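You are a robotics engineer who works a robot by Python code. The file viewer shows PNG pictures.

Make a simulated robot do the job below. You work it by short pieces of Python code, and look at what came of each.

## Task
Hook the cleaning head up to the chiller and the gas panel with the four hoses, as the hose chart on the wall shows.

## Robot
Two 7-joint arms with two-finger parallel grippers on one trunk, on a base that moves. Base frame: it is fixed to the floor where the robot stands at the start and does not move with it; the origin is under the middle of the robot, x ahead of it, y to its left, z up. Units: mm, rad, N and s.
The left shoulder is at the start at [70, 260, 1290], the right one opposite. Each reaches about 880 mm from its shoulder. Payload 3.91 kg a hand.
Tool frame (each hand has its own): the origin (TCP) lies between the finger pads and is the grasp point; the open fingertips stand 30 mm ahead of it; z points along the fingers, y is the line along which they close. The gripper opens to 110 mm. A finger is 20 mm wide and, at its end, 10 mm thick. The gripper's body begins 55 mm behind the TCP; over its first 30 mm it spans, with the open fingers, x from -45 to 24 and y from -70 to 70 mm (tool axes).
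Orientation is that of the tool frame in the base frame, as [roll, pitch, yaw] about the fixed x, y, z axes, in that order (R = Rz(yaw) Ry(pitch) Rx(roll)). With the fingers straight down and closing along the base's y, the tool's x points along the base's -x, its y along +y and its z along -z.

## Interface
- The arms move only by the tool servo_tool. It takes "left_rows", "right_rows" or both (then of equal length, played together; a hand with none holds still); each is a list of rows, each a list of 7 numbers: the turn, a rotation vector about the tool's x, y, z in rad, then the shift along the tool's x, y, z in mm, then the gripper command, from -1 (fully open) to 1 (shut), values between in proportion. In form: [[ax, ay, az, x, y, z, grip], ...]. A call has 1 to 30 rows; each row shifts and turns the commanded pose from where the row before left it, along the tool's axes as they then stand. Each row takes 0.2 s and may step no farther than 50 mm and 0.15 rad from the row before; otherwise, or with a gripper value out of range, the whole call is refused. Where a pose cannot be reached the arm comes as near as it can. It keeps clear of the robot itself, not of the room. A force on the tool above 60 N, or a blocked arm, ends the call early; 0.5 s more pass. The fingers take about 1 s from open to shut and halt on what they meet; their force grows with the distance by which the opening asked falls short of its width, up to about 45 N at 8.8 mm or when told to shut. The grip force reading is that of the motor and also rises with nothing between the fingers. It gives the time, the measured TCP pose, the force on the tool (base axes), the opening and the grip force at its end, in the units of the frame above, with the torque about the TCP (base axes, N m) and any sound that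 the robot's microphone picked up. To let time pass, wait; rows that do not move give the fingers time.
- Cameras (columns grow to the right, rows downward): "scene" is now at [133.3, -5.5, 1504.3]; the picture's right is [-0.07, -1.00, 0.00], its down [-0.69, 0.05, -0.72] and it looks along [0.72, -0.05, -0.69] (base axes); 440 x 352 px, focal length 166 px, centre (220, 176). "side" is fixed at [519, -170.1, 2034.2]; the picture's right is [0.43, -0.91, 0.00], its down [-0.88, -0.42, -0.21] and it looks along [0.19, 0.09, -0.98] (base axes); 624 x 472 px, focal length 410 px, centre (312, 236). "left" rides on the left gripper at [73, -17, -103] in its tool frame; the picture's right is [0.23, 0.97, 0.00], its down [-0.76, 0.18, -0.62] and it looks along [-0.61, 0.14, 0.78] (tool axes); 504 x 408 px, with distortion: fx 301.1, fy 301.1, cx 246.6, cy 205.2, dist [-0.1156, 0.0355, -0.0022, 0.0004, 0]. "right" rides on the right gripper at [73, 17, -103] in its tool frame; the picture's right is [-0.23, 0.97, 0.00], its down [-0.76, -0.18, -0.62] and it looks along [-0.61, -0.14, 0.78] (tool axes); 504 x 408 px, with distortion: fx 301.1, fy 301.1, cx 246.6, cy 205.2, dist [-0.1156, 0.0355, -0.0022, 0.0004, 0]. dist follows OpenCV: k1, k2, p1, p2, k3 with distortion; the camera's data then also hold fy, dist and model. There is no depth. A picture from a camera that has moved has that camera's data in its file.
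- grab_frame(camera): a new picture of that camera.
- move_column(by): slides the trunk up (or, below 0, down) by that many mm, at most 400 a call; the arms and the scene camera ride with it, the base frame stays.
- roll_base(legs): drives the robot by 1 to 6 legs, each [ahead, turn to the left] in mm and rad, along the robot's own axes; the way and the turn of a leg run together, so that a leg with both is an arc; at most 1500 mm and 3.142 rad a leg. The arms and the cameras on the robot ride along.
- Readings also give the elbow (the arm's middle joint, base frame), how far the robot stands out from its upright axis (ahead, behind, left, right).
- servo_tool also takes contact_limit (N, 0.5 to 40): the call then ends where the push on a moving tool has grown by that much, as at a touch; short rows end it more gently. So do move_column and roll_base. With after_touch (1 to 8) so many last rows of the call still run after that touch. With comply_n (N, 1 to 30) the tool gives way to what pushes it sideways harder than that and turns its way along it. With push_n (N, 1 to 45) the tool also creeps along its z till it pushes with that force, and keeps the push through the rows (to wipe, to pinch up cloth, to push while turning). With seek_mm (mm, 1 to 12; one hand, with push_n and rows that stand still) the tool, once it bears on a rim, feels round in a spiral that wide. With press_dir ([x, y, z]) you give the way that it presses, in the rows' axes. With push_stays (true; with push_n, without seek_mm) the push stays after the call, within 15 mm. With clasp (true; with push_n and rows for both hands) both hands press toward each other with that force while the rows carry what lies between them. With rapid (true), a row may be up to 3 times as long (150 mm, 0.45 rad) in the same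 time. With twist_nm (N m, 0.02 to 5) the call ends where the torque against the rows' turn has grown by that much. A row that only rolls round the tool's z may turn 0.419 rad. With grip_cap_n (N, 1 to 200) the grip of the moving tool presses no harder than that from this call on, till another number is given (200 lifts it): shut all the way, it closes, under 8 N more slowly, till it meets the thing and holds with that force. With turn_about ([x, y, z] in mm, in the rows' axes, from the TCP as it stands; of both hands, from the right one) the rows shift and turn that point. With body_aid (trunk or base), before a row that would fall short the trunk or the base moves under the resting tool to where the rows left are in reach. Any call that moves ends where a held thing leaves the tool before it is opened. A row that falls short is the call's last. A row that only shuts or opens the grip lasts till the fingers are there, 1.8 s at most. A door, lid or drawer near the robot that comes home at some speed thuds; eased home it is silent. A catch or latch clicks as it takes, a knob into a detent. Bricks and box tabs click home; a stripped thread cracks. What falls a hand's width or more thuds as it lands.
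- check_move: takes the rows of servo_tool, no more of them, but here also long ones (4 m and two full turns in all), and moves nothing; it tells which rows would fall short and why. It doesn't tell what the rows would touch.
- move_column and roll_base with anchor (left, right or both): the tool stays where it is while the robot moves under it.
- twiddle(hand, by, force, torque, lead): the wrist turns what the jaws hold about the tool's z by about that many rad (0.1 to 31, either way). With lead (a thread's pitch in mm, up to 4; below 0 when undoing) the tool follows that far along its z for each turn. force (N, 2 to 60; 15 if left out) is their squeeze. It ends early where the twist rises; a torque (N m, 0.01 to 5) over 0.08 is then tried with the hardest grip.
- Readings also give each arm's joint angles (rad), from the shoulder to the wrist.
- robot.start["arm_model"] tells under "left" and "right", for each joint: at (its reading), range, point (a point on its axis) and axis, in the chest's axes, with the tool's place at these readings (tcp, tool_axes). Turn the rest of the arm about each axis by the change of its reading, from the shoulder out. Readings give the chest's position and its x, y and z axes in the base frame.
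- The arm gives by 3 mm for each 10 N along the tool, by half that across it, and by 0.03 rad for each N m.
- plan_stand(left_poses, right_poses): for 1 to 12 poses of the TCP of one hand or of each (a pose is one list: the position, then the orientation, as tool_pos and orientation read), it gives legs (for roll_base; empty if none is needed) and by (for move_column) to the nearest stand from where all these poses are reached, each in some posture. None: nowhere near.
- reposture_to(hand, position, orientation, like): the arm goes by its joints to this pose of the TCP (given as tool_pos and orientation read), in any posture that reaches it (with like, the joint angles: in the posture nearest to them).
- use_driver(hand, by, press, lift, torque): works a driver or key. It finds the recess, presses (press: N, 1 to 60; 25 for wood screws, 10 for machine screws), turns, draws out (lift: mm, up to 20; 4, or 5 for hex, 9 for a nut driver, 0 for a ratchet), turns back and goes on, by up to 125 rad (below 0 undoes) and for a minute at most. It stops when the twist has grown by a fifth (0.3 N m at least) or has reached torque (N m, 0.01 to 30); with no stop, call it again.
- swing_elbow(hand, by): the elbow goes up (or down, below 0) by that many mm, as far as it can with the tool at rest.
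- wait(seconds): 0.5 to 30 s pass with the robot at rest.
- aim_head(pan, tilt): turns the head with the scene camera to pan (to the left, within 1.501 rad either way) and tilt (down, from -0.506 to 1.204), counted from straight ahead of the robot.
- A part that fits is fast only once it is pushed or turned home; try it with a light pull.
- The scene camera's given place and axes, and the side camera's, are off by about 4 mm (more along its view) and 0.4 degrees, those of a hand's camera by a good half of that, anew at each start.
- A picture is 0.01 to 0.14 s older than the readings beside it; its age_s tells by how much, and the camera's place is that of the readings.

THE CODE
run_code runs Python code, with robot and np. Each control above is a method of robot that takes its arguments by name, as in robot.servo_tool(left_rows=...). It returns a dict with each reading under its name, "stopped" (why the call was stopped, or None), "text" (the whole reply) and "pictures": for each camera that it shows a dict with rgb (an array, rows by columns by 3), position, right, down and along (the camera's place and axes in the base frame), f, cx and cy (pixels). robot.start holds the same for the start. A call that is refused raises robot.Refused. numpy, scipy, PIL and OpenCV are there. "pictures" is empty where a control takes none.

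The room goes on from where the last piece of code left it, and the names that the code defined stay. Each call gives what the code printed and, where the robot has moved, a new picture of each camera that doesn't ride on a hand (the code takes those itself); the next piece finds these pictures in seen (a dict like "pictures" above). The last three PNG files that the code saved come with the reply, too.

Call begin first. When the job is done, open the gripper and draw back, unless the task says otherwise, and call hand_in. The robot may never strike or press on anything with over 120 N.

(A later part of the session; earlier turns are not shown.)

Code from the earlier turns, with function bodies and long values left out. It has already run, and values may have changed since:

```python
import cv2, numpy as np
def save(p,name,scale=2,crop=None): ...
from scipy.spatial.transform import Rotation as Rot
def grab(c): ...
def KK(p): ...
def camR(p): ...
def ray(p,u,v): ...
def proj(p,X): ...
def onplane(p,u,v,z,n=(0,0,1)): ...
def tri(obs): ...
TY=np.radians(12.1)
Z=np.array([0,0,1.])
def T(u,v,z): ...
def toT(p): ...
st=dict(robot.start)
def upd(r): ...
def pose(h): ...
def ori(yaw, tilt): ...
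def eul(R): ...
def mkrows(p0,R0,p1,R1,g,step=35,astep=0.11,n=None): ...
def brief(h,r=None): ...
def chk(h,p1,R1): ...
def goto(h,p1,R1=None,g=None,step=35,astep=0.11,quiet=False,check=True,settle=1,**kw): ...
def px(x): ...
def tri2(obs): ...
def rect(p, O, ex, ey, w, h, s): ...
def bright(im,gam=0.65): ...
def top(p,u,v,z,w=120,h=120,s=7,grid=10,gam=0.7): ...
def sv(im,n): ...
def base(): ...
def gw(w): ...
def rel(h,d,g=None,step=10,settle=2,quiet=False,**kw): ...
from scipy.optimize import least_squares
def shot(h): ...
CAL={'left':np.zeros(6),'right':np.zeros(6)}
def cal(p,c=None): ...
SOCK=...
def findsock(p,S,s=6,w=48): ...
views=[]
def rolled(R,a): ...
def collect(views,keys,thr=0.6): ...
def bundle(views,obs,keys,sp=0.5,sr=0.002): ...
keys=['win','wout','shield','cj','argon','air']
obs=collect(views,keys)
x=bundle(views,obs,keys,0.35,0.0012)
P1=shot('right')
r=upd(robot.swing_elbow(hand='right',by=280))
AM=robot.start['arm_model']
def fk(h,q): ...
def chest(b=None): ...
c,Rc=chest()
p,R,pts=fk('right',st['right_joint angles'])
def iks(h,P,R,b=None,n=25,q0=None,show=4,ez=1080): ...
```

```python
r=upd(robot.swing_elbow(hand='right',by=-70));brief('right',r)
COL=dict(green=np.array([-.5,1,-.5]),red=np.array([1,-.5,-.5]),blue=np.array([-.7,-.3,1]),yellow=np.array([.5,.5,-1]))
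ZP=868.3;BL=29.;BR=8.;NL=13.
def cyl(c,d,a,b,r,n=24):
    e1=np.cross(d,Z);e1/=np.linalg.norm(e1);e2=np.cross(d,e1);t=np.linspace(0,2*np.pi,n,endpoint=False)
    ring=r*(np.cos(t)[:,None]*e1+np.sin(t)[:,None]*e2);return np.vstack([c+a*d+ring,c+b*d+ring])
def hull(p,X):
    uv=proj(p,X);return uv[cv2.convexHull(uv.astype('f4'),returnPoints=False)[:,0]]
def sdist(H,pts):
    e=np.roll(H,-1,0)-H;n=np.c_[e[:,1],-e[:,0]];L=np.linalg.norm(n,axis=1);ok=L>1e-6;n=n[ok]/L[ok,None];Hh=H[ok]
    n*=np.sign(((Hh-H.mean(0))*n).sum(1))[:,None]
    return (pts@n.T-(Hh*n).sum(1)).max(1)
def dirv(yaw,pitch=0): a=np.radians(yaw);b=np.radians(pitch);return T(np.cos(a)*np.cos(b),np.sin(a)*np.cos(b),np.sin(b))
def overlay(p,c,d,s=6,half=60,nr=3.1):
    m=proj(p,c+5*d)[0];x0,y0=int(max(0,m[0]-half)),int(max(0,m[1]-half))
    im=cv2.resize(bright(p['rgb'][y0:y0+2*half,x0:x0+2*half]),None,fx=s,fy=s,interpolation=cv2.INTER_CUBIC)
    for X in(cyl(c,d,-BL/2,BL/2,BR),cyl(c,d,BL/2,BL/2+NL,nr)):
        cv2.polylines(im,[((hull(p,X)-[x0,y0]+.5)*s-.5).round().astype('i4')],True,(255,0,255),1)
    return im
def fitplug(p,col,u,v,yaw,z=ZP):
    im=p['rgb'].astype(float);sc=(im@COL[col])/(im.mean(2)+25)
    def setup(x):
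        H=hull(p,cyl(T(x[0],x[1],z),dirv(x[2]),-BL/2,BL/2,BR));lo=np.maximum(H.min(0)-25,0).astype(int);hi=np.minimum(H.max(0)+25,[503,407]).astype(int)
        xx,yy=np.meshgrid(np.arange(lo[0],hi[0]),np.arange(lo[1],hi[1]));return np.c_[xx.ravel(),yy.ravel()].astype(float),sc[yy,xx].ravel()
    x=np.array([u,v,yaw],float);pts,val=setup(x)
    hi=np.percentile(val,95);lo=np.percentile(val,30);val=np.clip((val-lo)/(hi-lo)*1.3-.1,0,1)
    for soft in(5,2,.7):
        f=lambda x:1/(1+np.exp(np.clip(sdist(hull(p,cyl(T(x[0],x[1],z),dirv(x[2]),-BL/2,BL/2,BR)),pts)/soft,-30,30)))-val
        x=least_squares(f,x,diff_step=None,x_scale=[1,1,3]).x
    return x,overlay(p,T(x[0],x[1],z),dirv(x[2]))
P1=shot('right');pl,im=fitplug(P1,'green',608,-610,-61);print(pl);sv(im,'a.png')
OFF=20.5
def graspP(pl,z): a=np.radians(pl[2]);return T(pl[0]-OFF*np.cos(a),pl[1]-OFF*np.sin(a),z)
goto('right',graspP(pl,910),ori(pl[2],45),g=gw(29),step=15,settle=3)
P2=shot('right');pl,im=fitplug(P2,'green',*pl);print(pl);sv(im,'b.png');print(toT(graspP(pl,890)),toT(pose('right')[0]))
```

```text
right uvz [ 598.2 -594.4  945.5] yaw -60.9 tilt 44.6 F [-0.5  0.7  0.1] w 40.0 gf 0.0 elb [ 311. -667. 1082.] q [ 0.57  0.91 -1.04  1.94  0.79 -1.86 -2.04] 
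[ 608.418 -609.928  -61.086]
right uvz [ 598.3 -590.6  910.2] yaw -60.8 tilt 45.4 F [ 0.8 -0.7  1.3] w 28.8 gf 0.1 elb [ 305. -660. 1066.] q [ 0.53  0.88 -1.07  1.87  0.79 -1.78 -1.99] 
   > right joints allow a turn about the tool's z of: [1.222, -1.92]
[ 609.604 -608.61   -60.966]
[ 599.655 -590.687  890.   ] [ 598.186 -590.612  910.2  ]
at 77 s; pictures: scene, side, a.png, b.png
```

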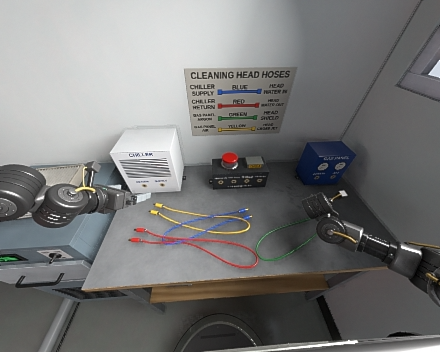

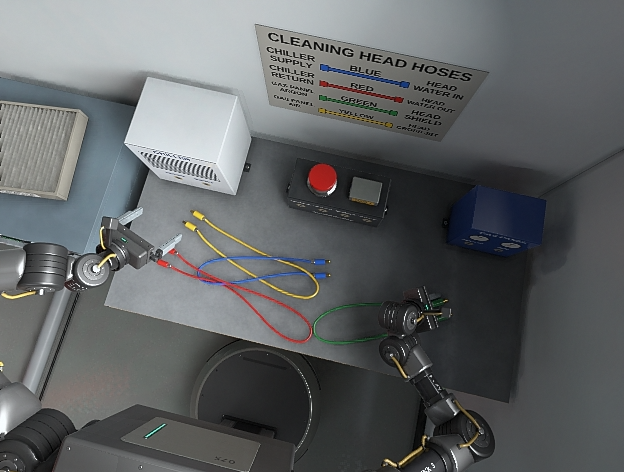

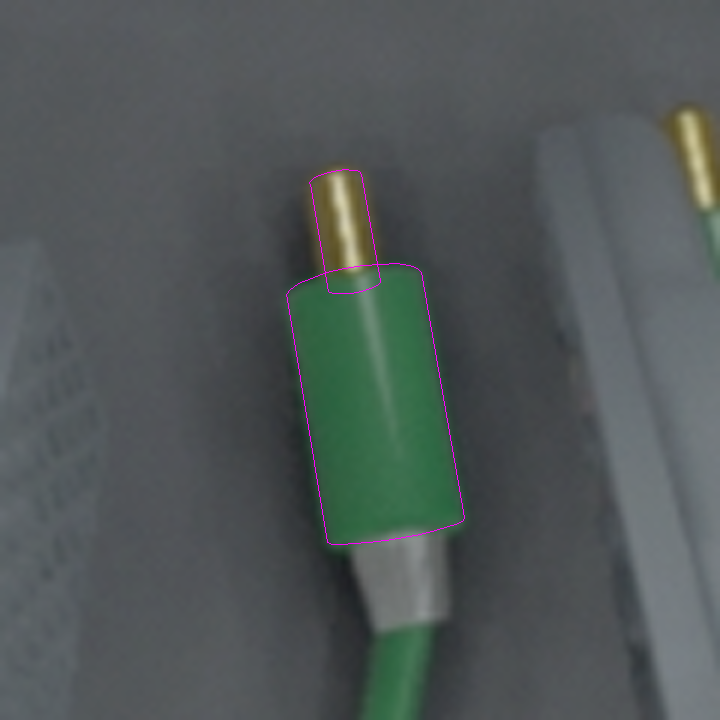

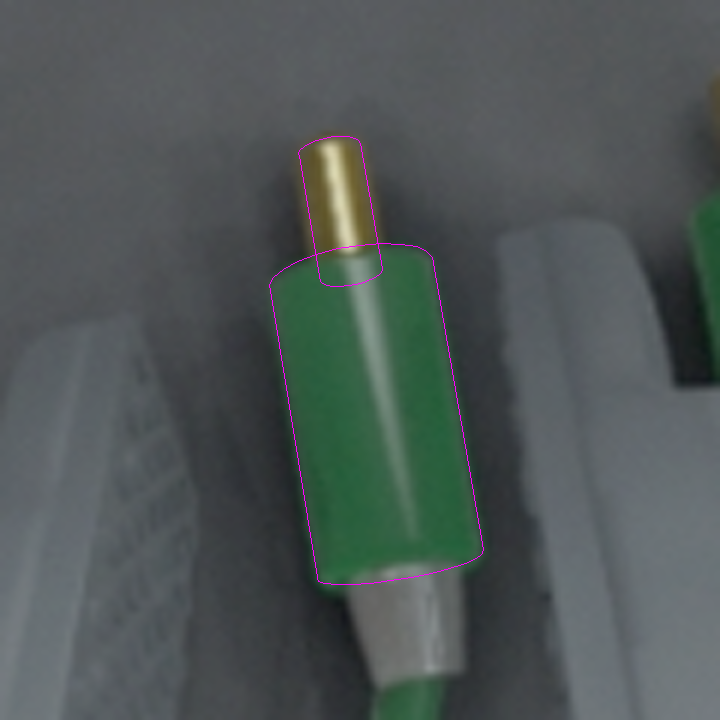

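```python
BL=30.;NL=13.
goto('right',graspP(pl,894),ori(pl[2],45),step=6,settle=2,contact_limit=5)
r=rel('right',(0,0,-8),step=0.8,contact_limit=3,settle=0)
r=upd(robot.wait(seconds=0.5));zt_=pose('right')[0][2];brief('right')
rel('right',(0,0,0.7))
r=rel('right',(0,0,0),g=gw(17),settle=3)
r=rel('right',(0,0,0),g=1,settle=4)
P3=shot('right');pl3,im=fitplug(P3,'green',*pl);print(pl3);sv(im,'a.png');brief('right')
```

```text
right uvz [ 601.5 -591.5  893.8] yaw -61.3 tilt 44.9 F [ 0.3 -0.3 -1. ] w 28.8 gf 0.0 elb [ 304. -650. 1053.] q [ 0.5   0.84 -1.04  1.82  0.81 -1.74 -2.02] 
   > right joints allow a turn about the tool's z of: [1.396, -2.094]
right uvz [ 600.3 -591.7  889. ] yaw -61.3 tilt 44.9 F [-0.1 -0.1  0.8] w 28.8 gf 0.1 elb [ 301. -648. 1049.] q [ 0.49  0.84 -1.03  1.81  0.81 -1.73 -2.02] STOP stopped in row 8 (right hand): the force on the tool changed by as much as was asked; the commanded pose now lies on the row's line, as far along as the tool got
   > right joints allow a turn about the tool's z of: [1.396, -2.094]
   > stopped in row 8 (right hand): the force on the tool changed by as much as was asked; the commanded pose now lies on the row's line, as far along as the tool got
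right uvz [ 600.3 -591.7  889. ] yaw -61.3 tilt 44.9 F [ 0.3 -1.2  0.9] w 28.8 gf 0.1 elb [ 301. -648. 1049.] q [ 0.49  0.84 -1.03  1.81  0.81 -1.73 -2.02] 
right uvz [ 600.7 -590.8  889.6] yaw -61.4 tilt 44.9 F [-0.3 -0.1 -0.1] w 28.8 gf 0.0 elb [ 301. -649. 1051.] q [ 0.49  0.84 -1.04  1.81  0.8  -1.73 -2.01] 
   > right joints allow a turn about the tool's z of: [1.396, -2.094]
right uvz [ 600.7 -590.8  889.4] yaw -61.3 tilt 44.9 F [ 0.5  0.3 -0.3] w 16.9 gf 0.1 elb [ 301. -649. 1051.] q [ 0.49  0.84 -1.04  1.81  0.8  -1.73 -2.01] 
   > right joints allow a turn about the tool's z of: [1.396, -2.094]
right uvz [ 600.1 -591.   889.1] yaw -61.3 tilt 44.9 F [0.4 0.5 0.6] w 14.3 gf 45.2 elb [ 300. -649. 1051.] q [ 0.49  0.84 -1.04  1.81  0.8  -1.73 -2.01] 
   > right joints allow a turn about the tool's z of: [1.396, -2.094]
[ 610.201 -609.732  -67.264]
right uvz [ 600.1 -591.   889.1] yaw -61.3 tilt 44.9 F [-0.4 -0.   0.7] w 14.3 gf 44.9 elb [ 299. -646. 1054.] q [ 0.49  0.84 -1.04  1.81  0.8  -1.73 -2.01]
at 85 s; pictures: scene, side, a.png
```

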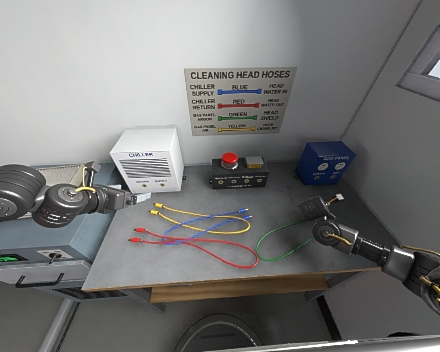

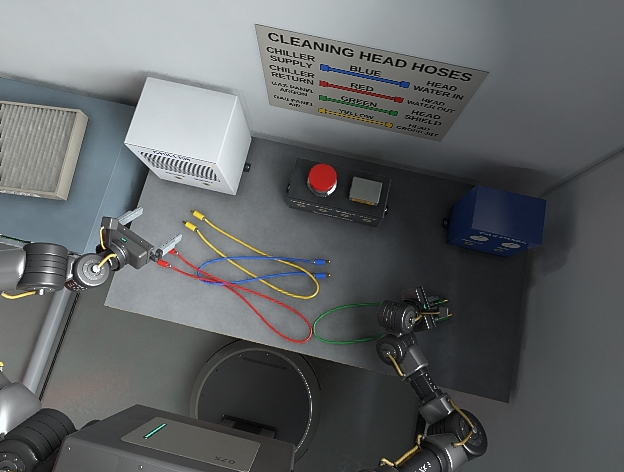

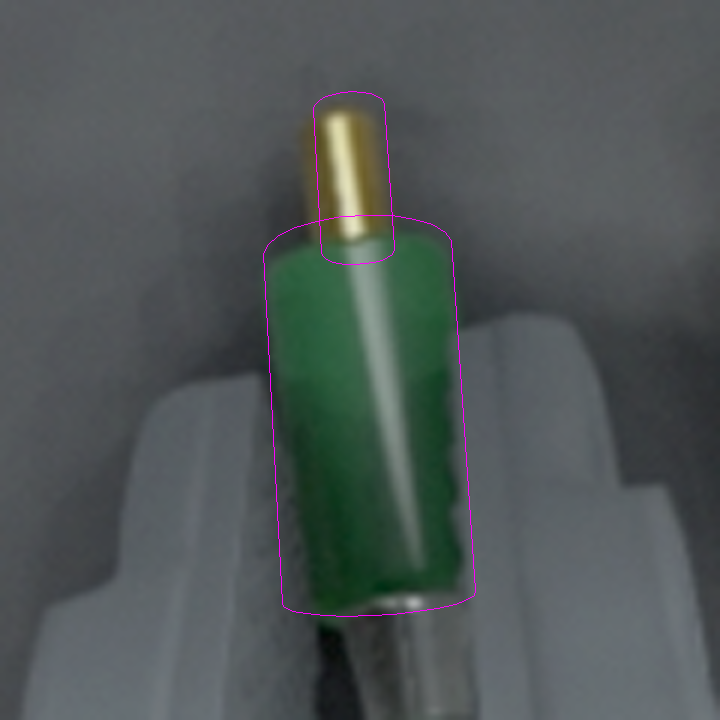

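```python
def lev(R,tilt=45):
    t=np.radians(tilt);f=np.cos(t)*R[:,0]+np.sin(t)*R[:,2];up=np.sin(t)*R[:,0]-np.cos(t)*R[:,2];return f,-R[:,1],up
def inhand(p,dz=-20.8,s=10,gam=.65):
    f,l,up=lev(p['tR']);w,h=50,70;a0=30
    im=bright(rect(p,p['tp']+a0*f+dz*up,-l,-f,w,h,s),gam);o=im.copy();H,W=im.shape[:2]
    for g in range(-20,21,5):
        x=int(W/2-g*s);cv2.line(o,(x,0),(x,H),(0,255,255),1)
        for m in(o,im):cv2.putText(m,str(g),(x+2,12),0,0.4,(255,255,0),1)
    for g in range(0,65,5):
        y=int(H/2-(g-a0)*s);cv2.line(o,(0,y),(W,y),(0,255,255),1)
        for m in(o,im):cv2.putText(m,str(g),(2,y-2),0,0.4,(255,255,0),1)
    return cv2.addWeighted(im,.7,o,.3,0)
a0=inhand(P3)
rel('right',(0,0,55),step=12,quiet=True)
P4=shot('right');a1=inhand(P4)
goto('right',T(680,-450,950),ori(-30,45),step=20,astep=.07)
goto('right',T(715,-299,936),ori(0,45),step=20,astep=.07,settle=2)
P5=shot('right');sv(np.hstack([a0,a1,inhand(P5)]),'a.png');save(P5,'b.png')
```

```text
right uvz [ 677.6 -451.3  949.7] yaw -30.1 tilt 44.7 F [ 0.2 -0.6  0.4] w 0.0 gf 34.9 elb [ 346. -582. 1021.] q [ 0.55  0.61 -0.89  1.9   0.66 -1.63 -2.44] 
   > right joints allow a turn about the tool's z of: [5.76, -1.745]
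right uvz [ 716.2 -298.1  936.8] yaw 0.3 tilt 45.2 F [ 0.3 -0.9 -0.1] w 0.0 gf 34.7 elb [ 334. -449.  954.] q [ 0.41  0.2  -0.48  1.79 -0.   -1.36 -2.62] 
   > right joints allow a turn about the tool's z of: [2.094, -2.793]
at 92 s; pictures: scene, side, a.png, b.png
```

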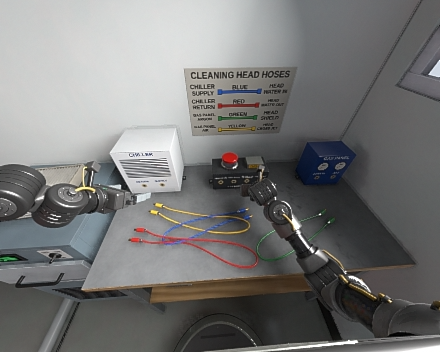

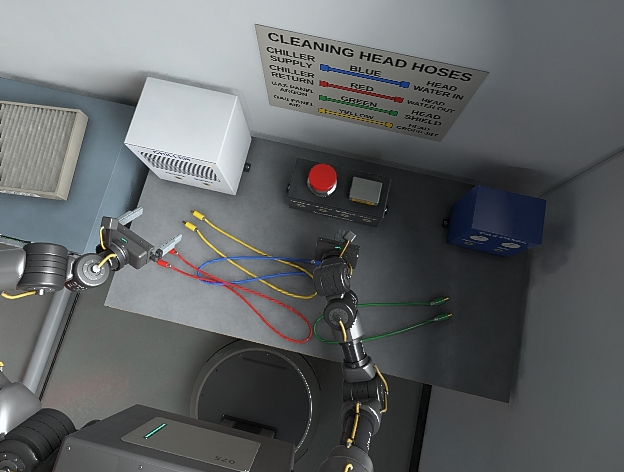

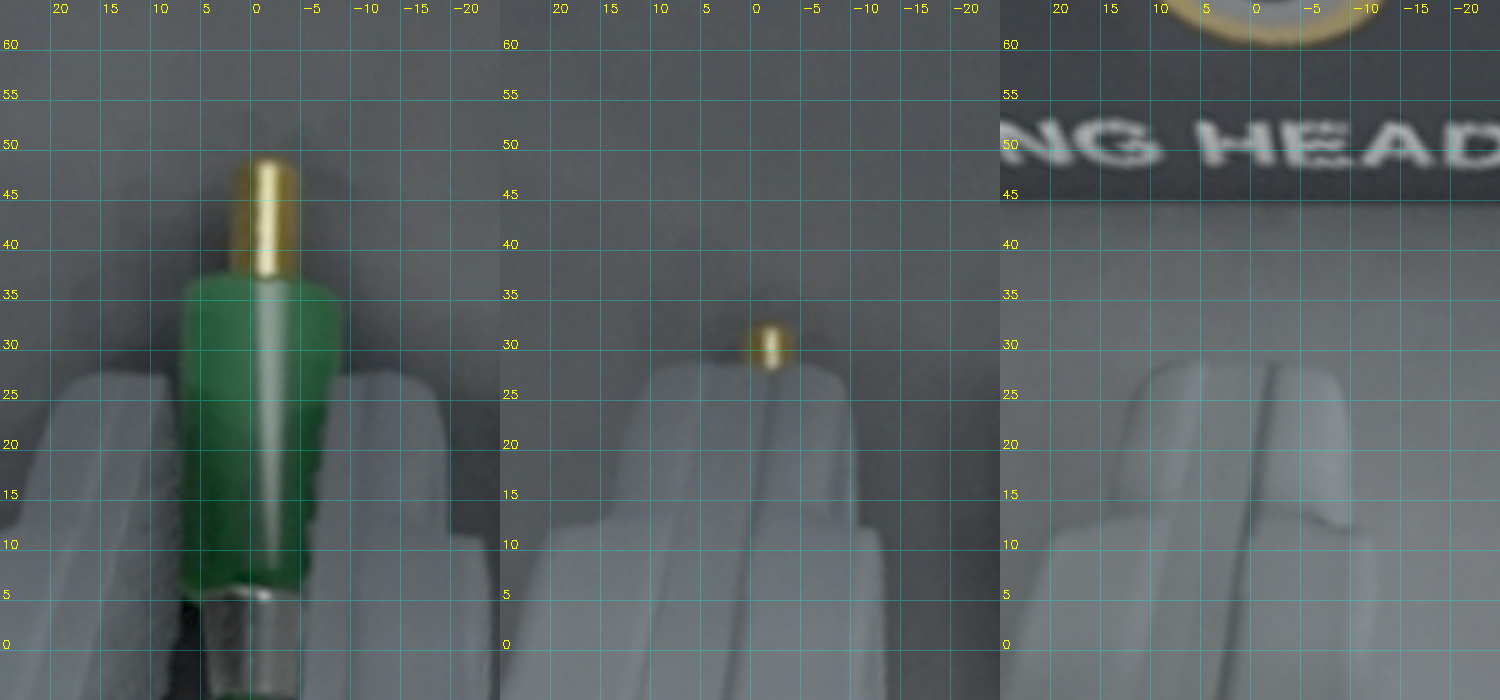

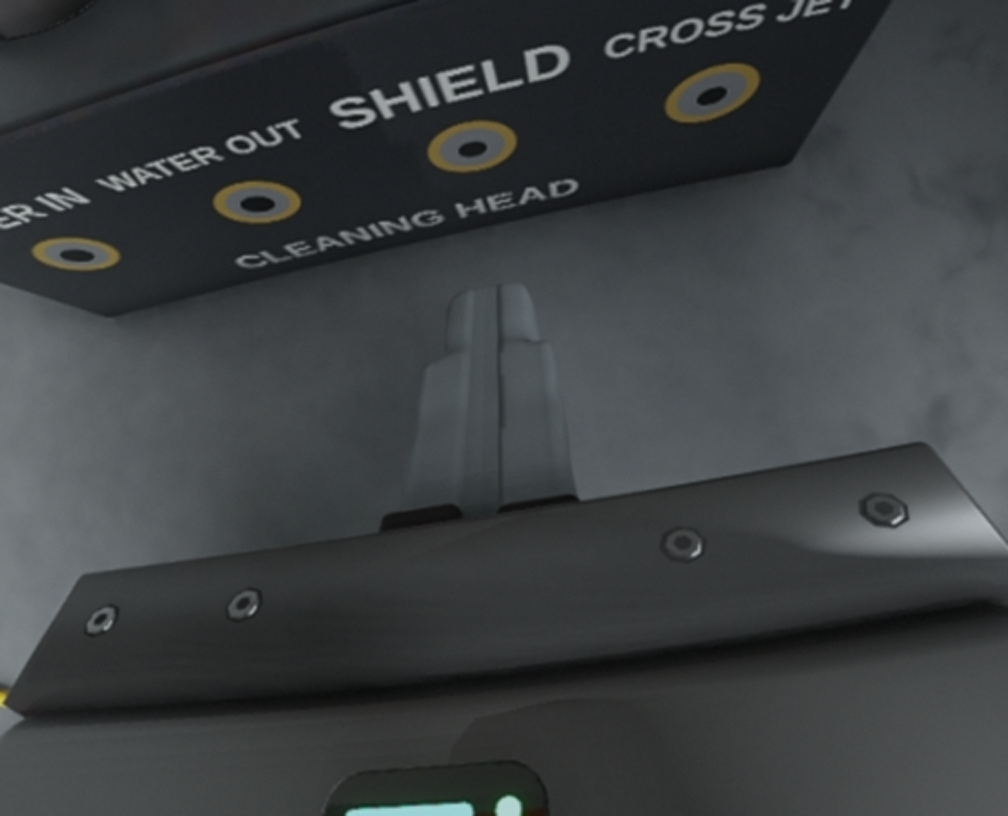

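```python
r=upd(robot.swing_elbow(hand='right',by=250));brief('right',r)
goto('right',T(690,-450,950),ori(0,45),g=gw(20))
def touch(h,z0,zmax=12):
    p,R=pose(h);goto(h,np.r_[p[:2],z0],R,step=12,quiet=True,contact_limit=6)
    r=rel(h,(0,0,-zmax),step=0.7,contact_limit=3,settle=0,quiet=True)
    zs=[pose(h)[0][2]]
    for i in range(2): upd(robot.wait(seconds=0.5));zs.append(pose(h)[0][2])
    print('touch',zs,bool(r['stopped']),st[h+'_force'],'tilt',np.degrees(np.arccos(-pose(h)[1][2,2])).round(1));return np.mean(zs)
for t in(45,30,15,0):
    goto('right',T(690,-450,915),ori(0,t))
    touch('right',897,14);rel('right',(0,0,20),quiet=True)
```

```text
right uvz [ 716.  -297.8  936.6] yaw 0.2 tilt 45.3 F [-0.6 -0.2 -0.3] w 0.0 gf 35.4 elb [ 492. -539. 1202.] q [ 1.35  0.5  -1.76  1.74 -0.87 -0.96 -0.62] 
right uvz [ 690.2 -449.6  950.1] yaw 0.2 tilt 45.2 F [ 0.5  0.4 -0.5] w 19.9 gf 0.0 elb [ 407. -669. 1232.] q [ 1.4   0.92 -1.85  1.91 -0.57 -0.81 -0.96] 
   > right joints allow a turn about the tool's z of: [6.283, -2.269]
right uvz [ 689.8 -450.6  914.4] yaw -0.4 tilt 44.7 F [1.1 0.2 1.1] w 19.9 gf 0.0 elb [ 410. -659. 1215.] q [ 1.31  0.89 -1.88  1.84 -0.42 -0.82 -1.05] 
   > right joints allow a turn about the tool's z of: [6.283, -2.269]
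touch [np.float64(887.6), np.float64(887.6), np.float64(887.7)] True [0.0, 0.0, 0.0] tilt 44.7
right uvz [ 687.6 -449.5  915.3] yaw 0.3 tilt 30.2 F [-0.3 -0.8  0.1] w 19.9 gf 0.0 elb [ 430. -639. 1233.] q [ 1.39  0.83 -1.8   1.73 -0.83 -0.56 -0.84] 
   > right joints allow a turn about the tool's z of: [4.014, -2.443]
touch [np.float64(891.7), np.float64(891.7), np.float64(891.7)] True [-0.6, -0.1, 0.9] tilt 30.2
right uvz [ 690.8 -449.7  915.9] yaw 0.1 tilt 14.7 F [ 0.   0.1 -0.5] w 19.9 gf 0.0 elb [ 465. -605. 1246.] q [ 1.45  0.71 -1.78  1.51 -1.09 -0.26 -0.8 ] 
   > right joints allow a turn about the tool's z of: [4.014, -2.443]
touch [np.float64(891.8), np.float64(891.8), np.float64(891.4)] True [1.2, -0.4, 1.1] tilt 14.8
right uvz [ 690.7 -449.4  914.3] yaw -0.4 tilt 0.1 F [-0.2 -0.2  1. ] w 19.9 gf 0.0 elb [ 495. -560. 1251.] q [ 1.49  0.56 -1.84  1.22 -1.25  0.04 -0.89] 
   > right joints allow a turn about the tool's z of: [4.014, -2.443]
touch [np.float64(889.4), np.float64(889.4), np.float64(889.4)] True [-0.4, -0.4, 0.2] tilt 0.1
at 126 s; pictures: scene, side
```

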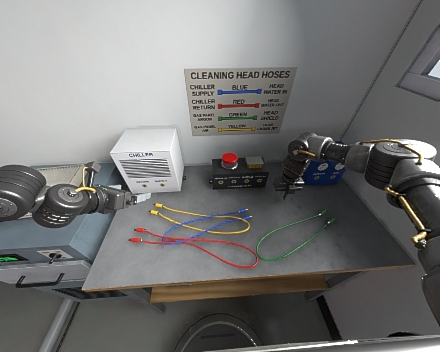

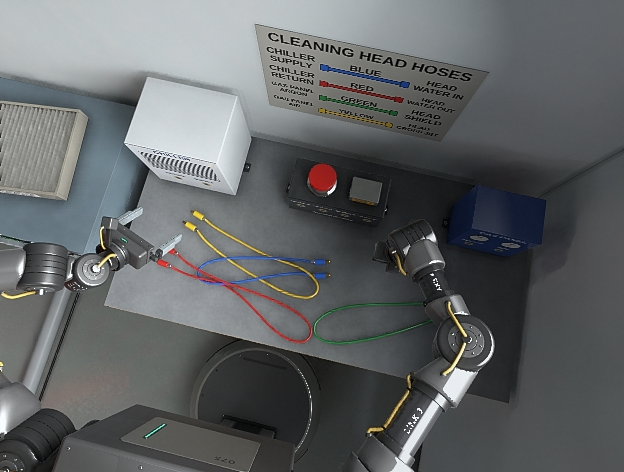

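```python
ZP=868.
goto('right',T(640,-520,950),ori(-25,45),g=gw(29))
print(chk('right',T(600,-592,920),ori(-61,45)))
r=upd(robot.swing_elbow(hand='right',by=-80));brief('right',r)
print(chk('right',T(600,-592,920),ori(-61,45)))
```

```text
right uvz [ 639.5 -519.7  947.7] yaw -25.0 tilt 45.2 F [0.1 0.4 0.4] w 29.0 gf 0.1 elb [ 409. -663. 1237.] q [ 1.4   0.92 -1.83  1.99 -1.12 -1.04 -0.17] 
   > right joints allow a turn about the tool's z of: [3.316, -2.967]
every row is in reach
right uvz [ 639.8 -520.2  947.2] yaw -24.9 tilt 45.0 F [ 0.2 -0.2  0.1] w 29.0 gf 0.0 elb [ 374. -672. 1166.] q [ 1.01  0.94 -1.25  1.97 -1.32 -1.12 -0.33] 
every row is in reach
at 130 s; pictures: scene, side
```

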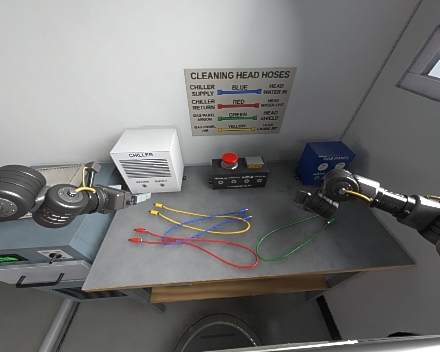

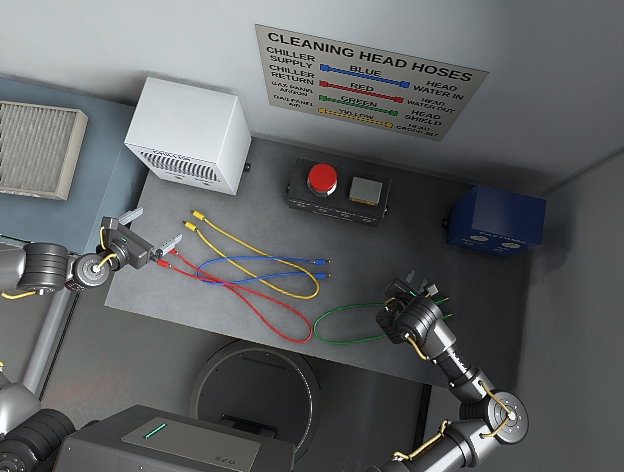

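```python
goto('right',T(600,-592,920),ori(-61,45),astep=.07,settle=2)
P1=shot('right');pl,im=fitplug(P1,'green',610,-611,-61,z=ZP);print(pl);sv(im,'a.png');save(P1,'b.png')
```

```text
right uvz [ 600.2 -593.4  920.7] yaw -61.1 tilt 45.3 F [0.4 0.  0. ] w 29.0 gf 0.1 elb [ 473. -598. 1266.] q [ 1.62  0.66 -2.29  1.84 -1.48 -0.74  0.88] 
   > right joints allow a turn about the tool's z of: [2.094, -3.84]
[ 615.394 -611.123  -58.934]
at 132 s; pictures: scene, side, a.png, b.png
```

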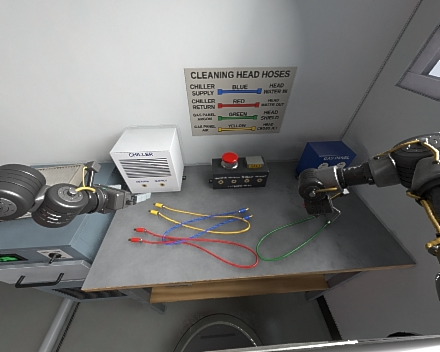

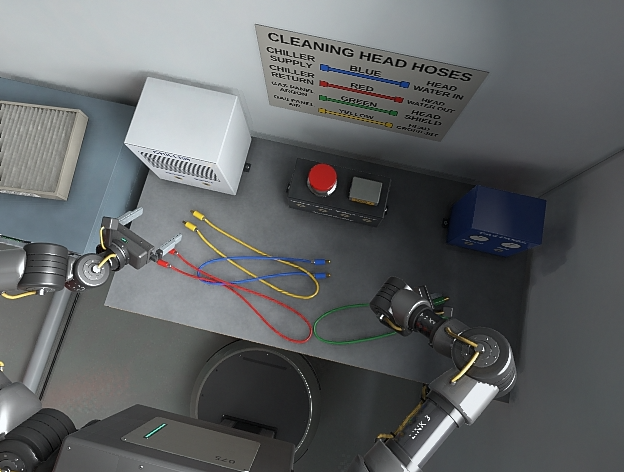

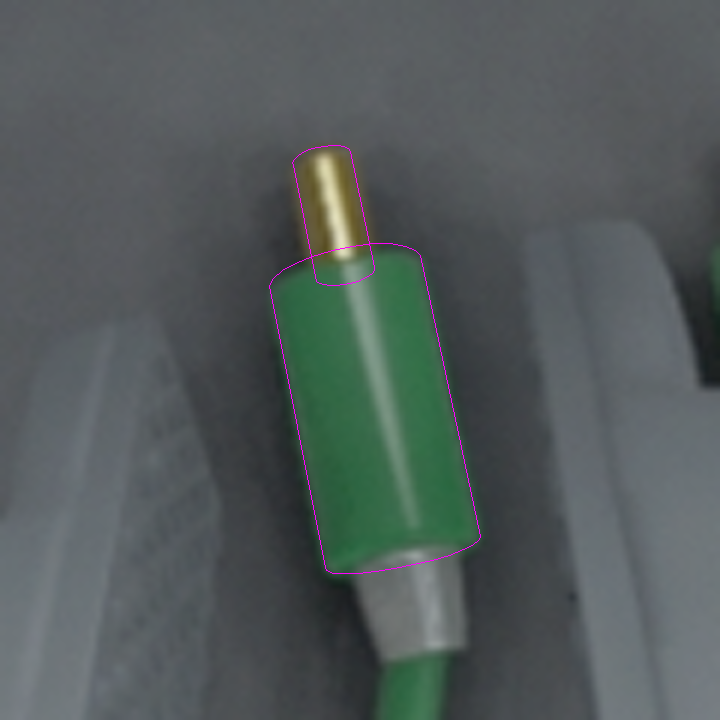

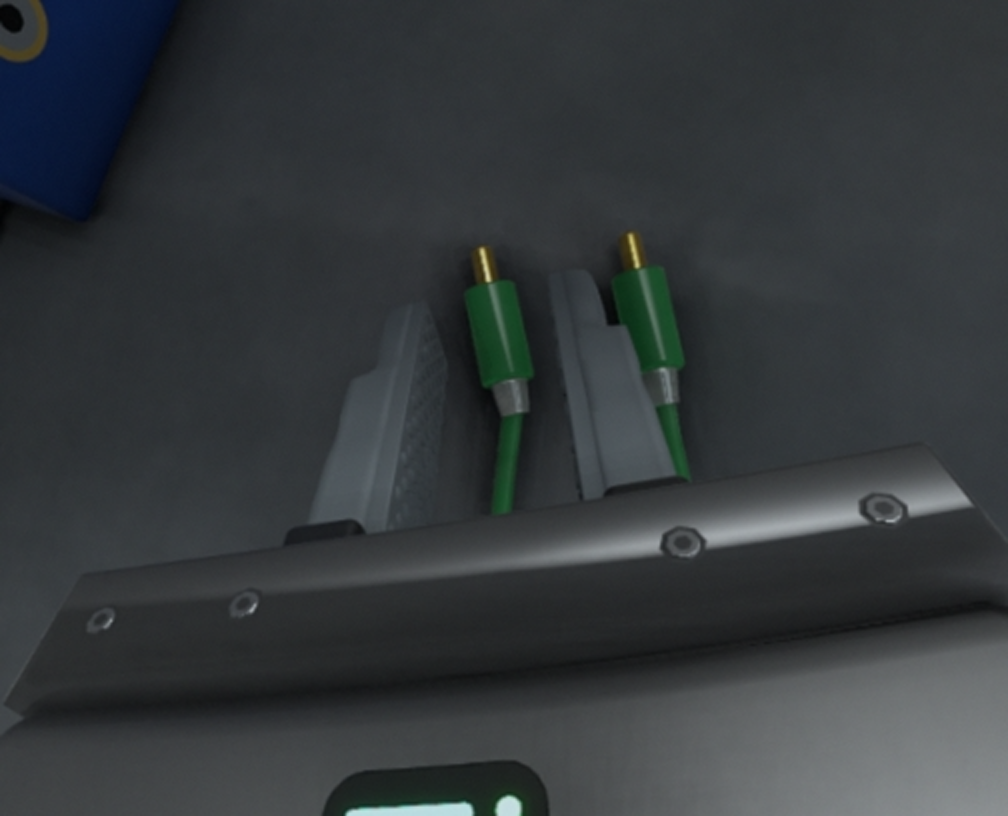

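```python
OFF=18.5
goto('right',graspP(pl,895),ori(pl[2],45),step=8,settle=2,contact_limit=5)
P2=shot('right');ims=[inhand(P2,ZP-P2['tp'][2])]
r=rel('right',(0,0,-9),step=0.8,contact_limit=3,settle=0)
r=rel('right',(0,0,0),g=gw(18),settle=3)
P3=shot('right');ims.append(inhand(P3))
r=rel('right',(0,0,0),g=gw(12),settle=4)
P3=shot('right');ims.append(inhand(P3));brief('right')
sv(np.hstack(ims),'a.png');ims=[]
for i in range(3):
    rel('right',(0,0,2),step=1);P4=shot('right');ims.append(inhand(P4))
sv(np.hstack(ims),'b.png')
```

```text
right uvz [ 607.  -594.3  895.6] yaw -58.7 tilt 44.9 F [-0.5  0.7 -1.1] w 29.0 gf 0.1 elb [ 475. -597. 1260.] q [ 1.59  0.65 -2.34  1.78 -1.34 -0.77  0.77] 
   > right joints allow a turn about the tool's z of: [2.269, -3.84]
right uvz [ 605.1 -596.3  889.1] yaw -58.7 tilt 44.9 F [ 0.2  1.1 -0.3] w 29.0 gf 0.2 elb [ 474. -593. 1252.] q [ 1.57  0.65 -2.34  1.77 -1.32 -0.78  0.77] STOP stopped in row 12 (right hand): the force on the tool changed by as much as was asked; the commanded pose now lies on the row's line, as far along as the tool got
   > right joints allow a turn about the tool's z of: [2.269, -3.84]
   > stopped in row 12 (right hand): the force on the tool changed by as much as was asked; the commanded pose now lies on the row's line, as far along as the tool got
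right uvz [ 605.3 -596.1  889.1] yaw -58.7 tilt 44.9 F [-0.7 -0.9  0.2] w 18.1 gf 0.0 elb [ 474. -593. 1252.] q [ 1.57  0.65 -2.34  1.77 -1.33 -0.78  0.77] 
   > right joints allow a turn about the tool's z of: [2.269, -3.84]
right uvz [ 605.7 -596.8  886.6] yaw -58.7 tilt 44.9 F [ 0.6 -0.7  0.8] w 15.0 gf 13.5 elb [ 473. -598. 1255.] q [ 1.57  0.65 -2.34  1.77 -1.32 -0.78  0.76] 
   > right joints allow a turn about the tool's z of: [2.269, -3.84]
right uvz [ 605.7 -596.8  886.6] yaw -58.7 tilt 44.9 F [-0.6  0.3  0.1] w 15.0 gf 13.2 elb [ 473. -598. 1255.] q [ 1.57  0.65 -2.34  1.77 -1.32 -0.78  0.76] 
right uvz [ 606.3 -594.1  889.9] yaw -58.7 tilt 44.9 F [ 1.3  0.  -0.9] w 15.0 gf 13.1 elb [ 478. -597. 1255.] q [ 1.57  0.65 -2.34  1.77 -1.33 -0.78  0.77] 
   > right joints allow a turn about the tool's z of: [2.269, -3.84]
right uvz [ 606.2 -593.6  893. ] yaw -58.7 tilt 44.9 F [-0.5  0.  -1.1] w 15.0 gf 13.1 elb [ 472. -596. 1257.] q [ 1.58  0.65 -2.34  1.78 -1.34 -0.78  0.78] 
   > right joints allow a turn about the tool's z of: [2.269, -3.84]
right uvz [ 606.1 -594.3  894.9] yaw -58.7 tilt 44.9 F [-0.4 -0.4 -0.5] w 15.0 gf 12.9 elb [ 474. -596. 1256.] q [ 1.58  0.65 -2.34  1.79 -1.34 -0.78  0.78] 
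   > right joints allow a turn about the tool's z of: [2.269, -3.84]
at 145 s; pictures: scene, side, a.png, b.png
```

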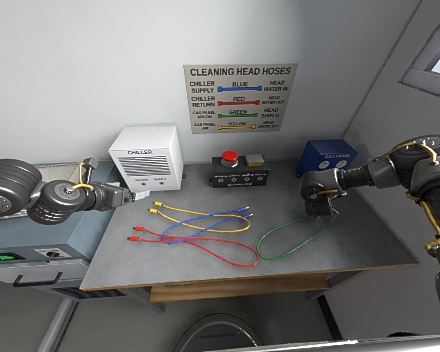

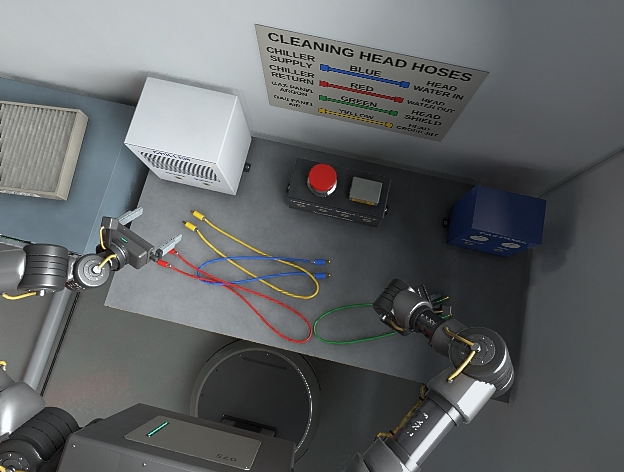

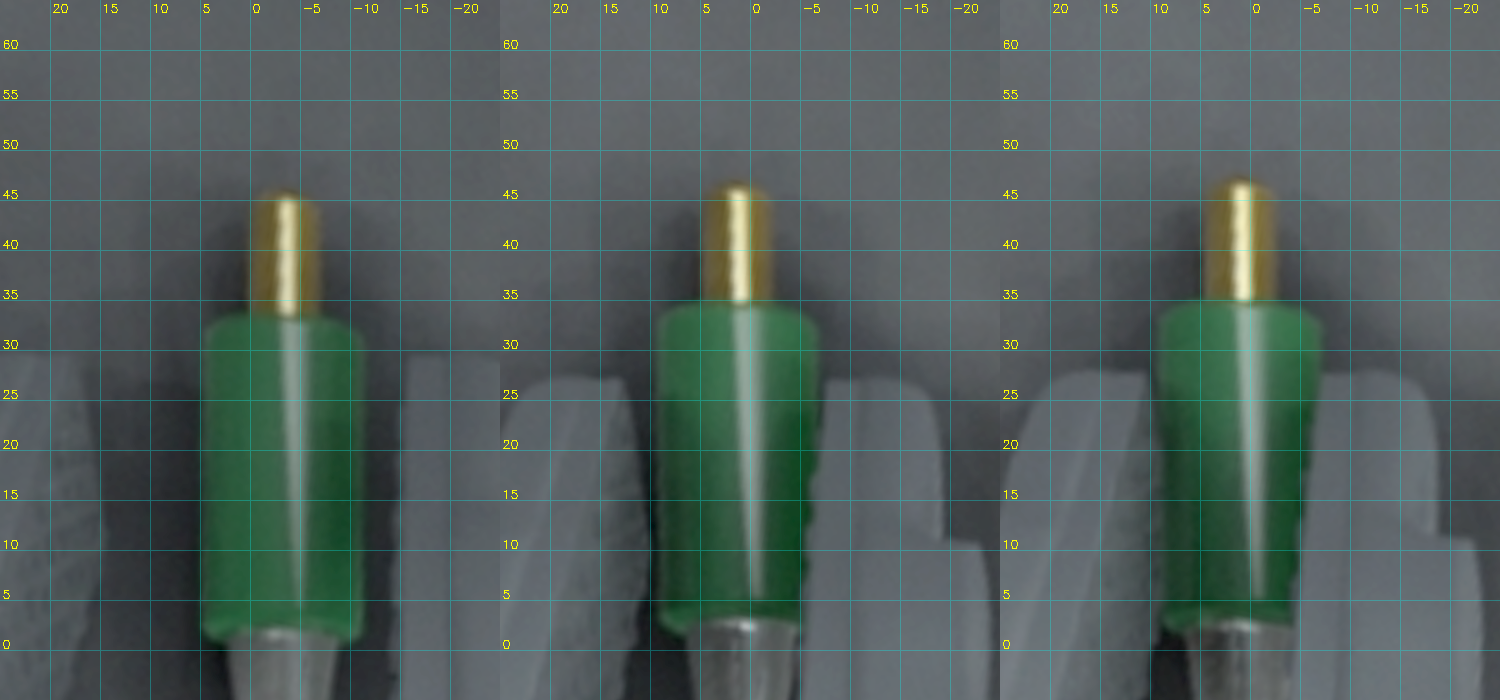

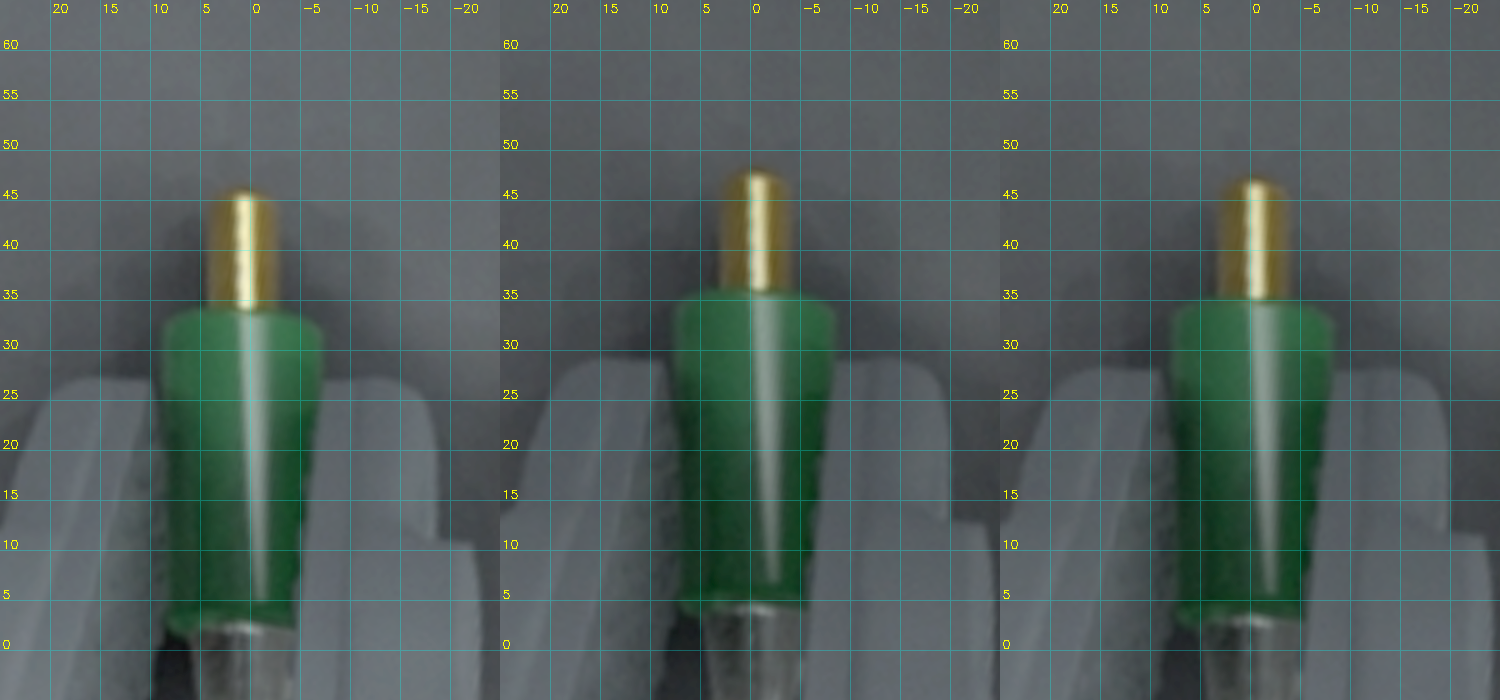

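```python
allv=views+[P1,P2,P3,P4,P5]
cs=np.array([p['tR'].T@(p['raw']['position']-p['tp']) for p in allv]);print(cs.mean(0),cs.std(0))
Rs=Rot.from_matrix([p['tR'].T@np.array([p['raw'][k] for k in('right','down','along')]).T for p in allv]);Rm=Rs.mean();print(Rm.as_matrix().T,(Rs*Rm.inv()).as_rotvec().std(0))
M=np.diag([1,-1,1.])
MR=Rm.as_matrix();ML=M@MR@np.diag([-1,1,1.])
MNT={'right':(np.array([73,17,-103.]),MR),'left':(np.array([73,-17,-103.]),ML)};print(ML.T)
def fixtool(p):
    c,Rm=MNT[p['h']];Rc=np.array([p['raw'][k] for k in('right','down','along')]).T;Rc=Rot.from_matrix(Rc).as_matrix()
    p['tp0']=p.get('tp0',p['tp']);p['tR']=Rc@Rm.T;p['tp']=p['raw']['position']-p['tR']@c;return p
def shot(h,wait=True):
    if wait: upd(robot.wait(seconds=0.5))
    r=upd(robot.grab_frame(camera=h)); p=dict(r['pictures'][h])
    p['tp'],p['tR']=pose(h); p['h']=h; p['w']=st[h+'_width']; p['raw']={k:np.array(p[k]) for k in('position','right','down','along')}
    return cal(fixtool(p))
for p in [P2,P3,P4]: fixtool(p);print(toT(p['tp']),toT(p['tp0']))
ims=[inhand(cal(P3),s=7)]
for cap in(22,32,45):
    rel('right',(0,0,0),g=1,settle=5,grip_cap_n=cap);r=upd(robot.wait(seconds=2));P4=shot('right');print(toT(P4['tp']),st['right_width'],st['right_grip_force']);ims.append(inhand(P4,s=7))
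sv(np.hstack(ims),'a.png')
```

```text
[  72.617   16.938 -102.696] [0.655 0.917 0.866]
[[-0.227  0.974 -0.   ]
 [-0.761 -0.178 -0.624]
 [-0.607 -0.141  0.782]] [0.002 0.001 0.001]
[[ 0.227  0.974  0.   ]
 [-0.761  0.178 -0.624]
 [-0.607  0.141  0.782]]
[ 605.82  -593.742  895.278] [ 607.098 -594.364  895.9  ]
[ 605.725 -595.526  887.319] [ 605.75  -596.836  886.6  ]
[ 605.548 -594.112  894.524] [ 606.197 -594.273  895.   ]
right uvz [ 606.4 -594.3  894.7] yaw -58.7 tilt 44.9 F [-0.1  0.3 -1.1] w 14.8 gf 21.9 elb [ 474. -596. 1256.] q [ 1.58  0.65 -2.34  1.78 -1.34 -0.78  0.78] 
   > right joints allow a turn about the tool's z of: [2.269, -3.84]
[ 605.729 -594.044  894.316] 14.8 21.7
right uvz [ 606.2 -594.3  895.4] yaw -58.8 tilt 44.8 F [-0.3 -0.4 -0.5] w 14.7 gf 26.6 elb [ 474. -596. 1256.] q [ 1.58  0.65 -2.34  1.78 -1.34 -0.78  0.77] 
   > right joints allow a turn about the tool's z of: [2.269, -3.84]
[ 606.853 -594.489  894.496] 14.7 26.8
right uvz [ 606.4 -594.2  895.1] yaw -58.8 tilt 44.8 F [ 0.7 -0.4 -0.1] w 14.5 gf 45.0 elb [ 474. -596. 1256.] q [ 1.58  0.65 -2.34  1.78 -1.34 -0.78  0.77] 
   > right joints allow a turn about the tool's z of: [2.269, -3.84]
[ 607.042 -594.423  894.189] 14.5 45.2
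at 156 s; pictures: scene, side, a.png
```

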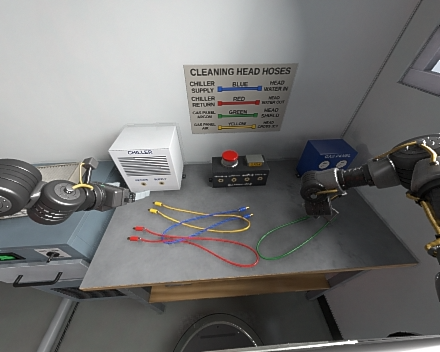

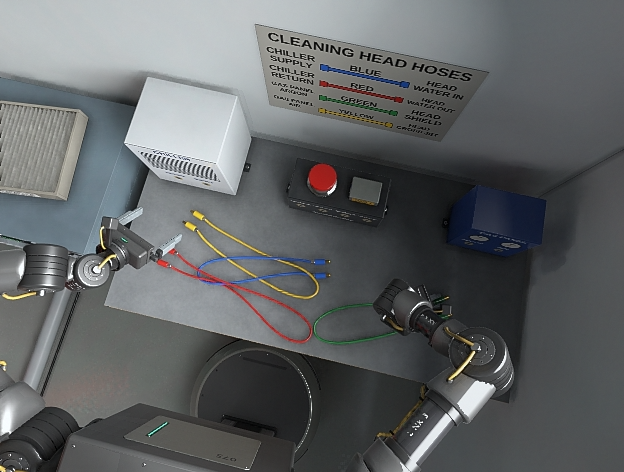

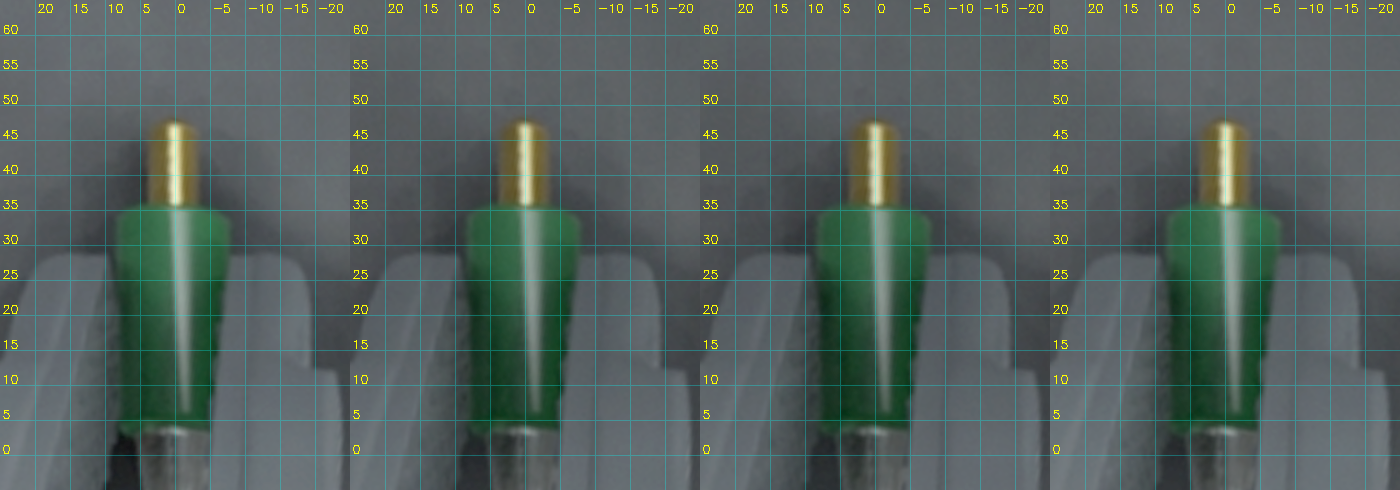

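```python
def held(h):
    if not 13<st[h+'_width']<18.5: raise RuntimeError('width %s'%st[h+'_width'])
rel('right',(0,0,0),g=1,settle=3,grip_cap_n=30)
rel('right',(0,0,20),step=3);held('right')
rel('right',(0,0,25),step=5);held('right')
Pa=shot('right')
goto('right',T(680,-450,945),ori(-30,45),step=12,astep=.05);held('right')
goto('right',T(722,-299,935),ori(0,45),step=12,astep=.05,settle=2);held('right')
P5=shot('right');sv(np.hstack([inhand(Pa,-20),inhand(P5,-20)]),'a.png');save(P5,'b.png')
```

```text
right uvz [ 605.5 -593.6  894.6] yaw -58.6 tilt 45.0 F [-0.9 -0.8  0.1] w 14.8 gf 28.1 elb [ 474. -596. 1256.] q [ 1.58  0.65 -2.34  1.79 -1.35 -0.78  0.78] 
   > right joints allow a turn about the tool's z of: [2.269, -3.84]
right uvz [ 606.  -594.6  912.7] yaw -58.6 tilt 45.0 F [-0.4  0.5 -0.7] w 14.8 gf 27.9 elb [ 474. -598. 1267.] q [ 1.62  0.67 -2.33  1.83 -1.39 -0.76  0.8 ] 
   > right joints allow a turn about the tool's z of: [2.094, -3.84]
right uvz [ 607.2 -594.8  938.3] yaw -58.6 tilt 45.0 F [ 0.2  0.3 -0.1] w 14.8 gf 27.7 elb [ 471. -603. 1295.] q [ 1.66  0.67 -2.34  1.86 -1.4  -0.74  0.81] 
   > right joints allow a turn about the tool's z of: [2.094, -3.84]
right uvz [ 679.7 -449.9  945.9] yaw -30.0 tilt 45.0 F [ 0.6  0.2 -0.2] w 14.8 gf 27.6 elb [ 504. -537. 1295.] q [ 1.68  0.49 -2.26  1.86 -1.2  -0.82  0.39] 
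   > right joints allow a turn about the tool's z of: [2.793, -3.491]
right uvz [ 722.1 -299.4  933.9] yaw -0.4 tilt 44.9 F [ 0.7 -0.2 -0.3] w 14.7 gf 28.3 elb [ 520. -505. 1270.] q [ 1.59  0.39 -2.15  1.74 -0.74 -0.83 -0.36] 
   > right joints allow a turn about the tool's z of: [6.283, -2.793]
at 168 s; pictures: scene, side, a.png, b.png
```

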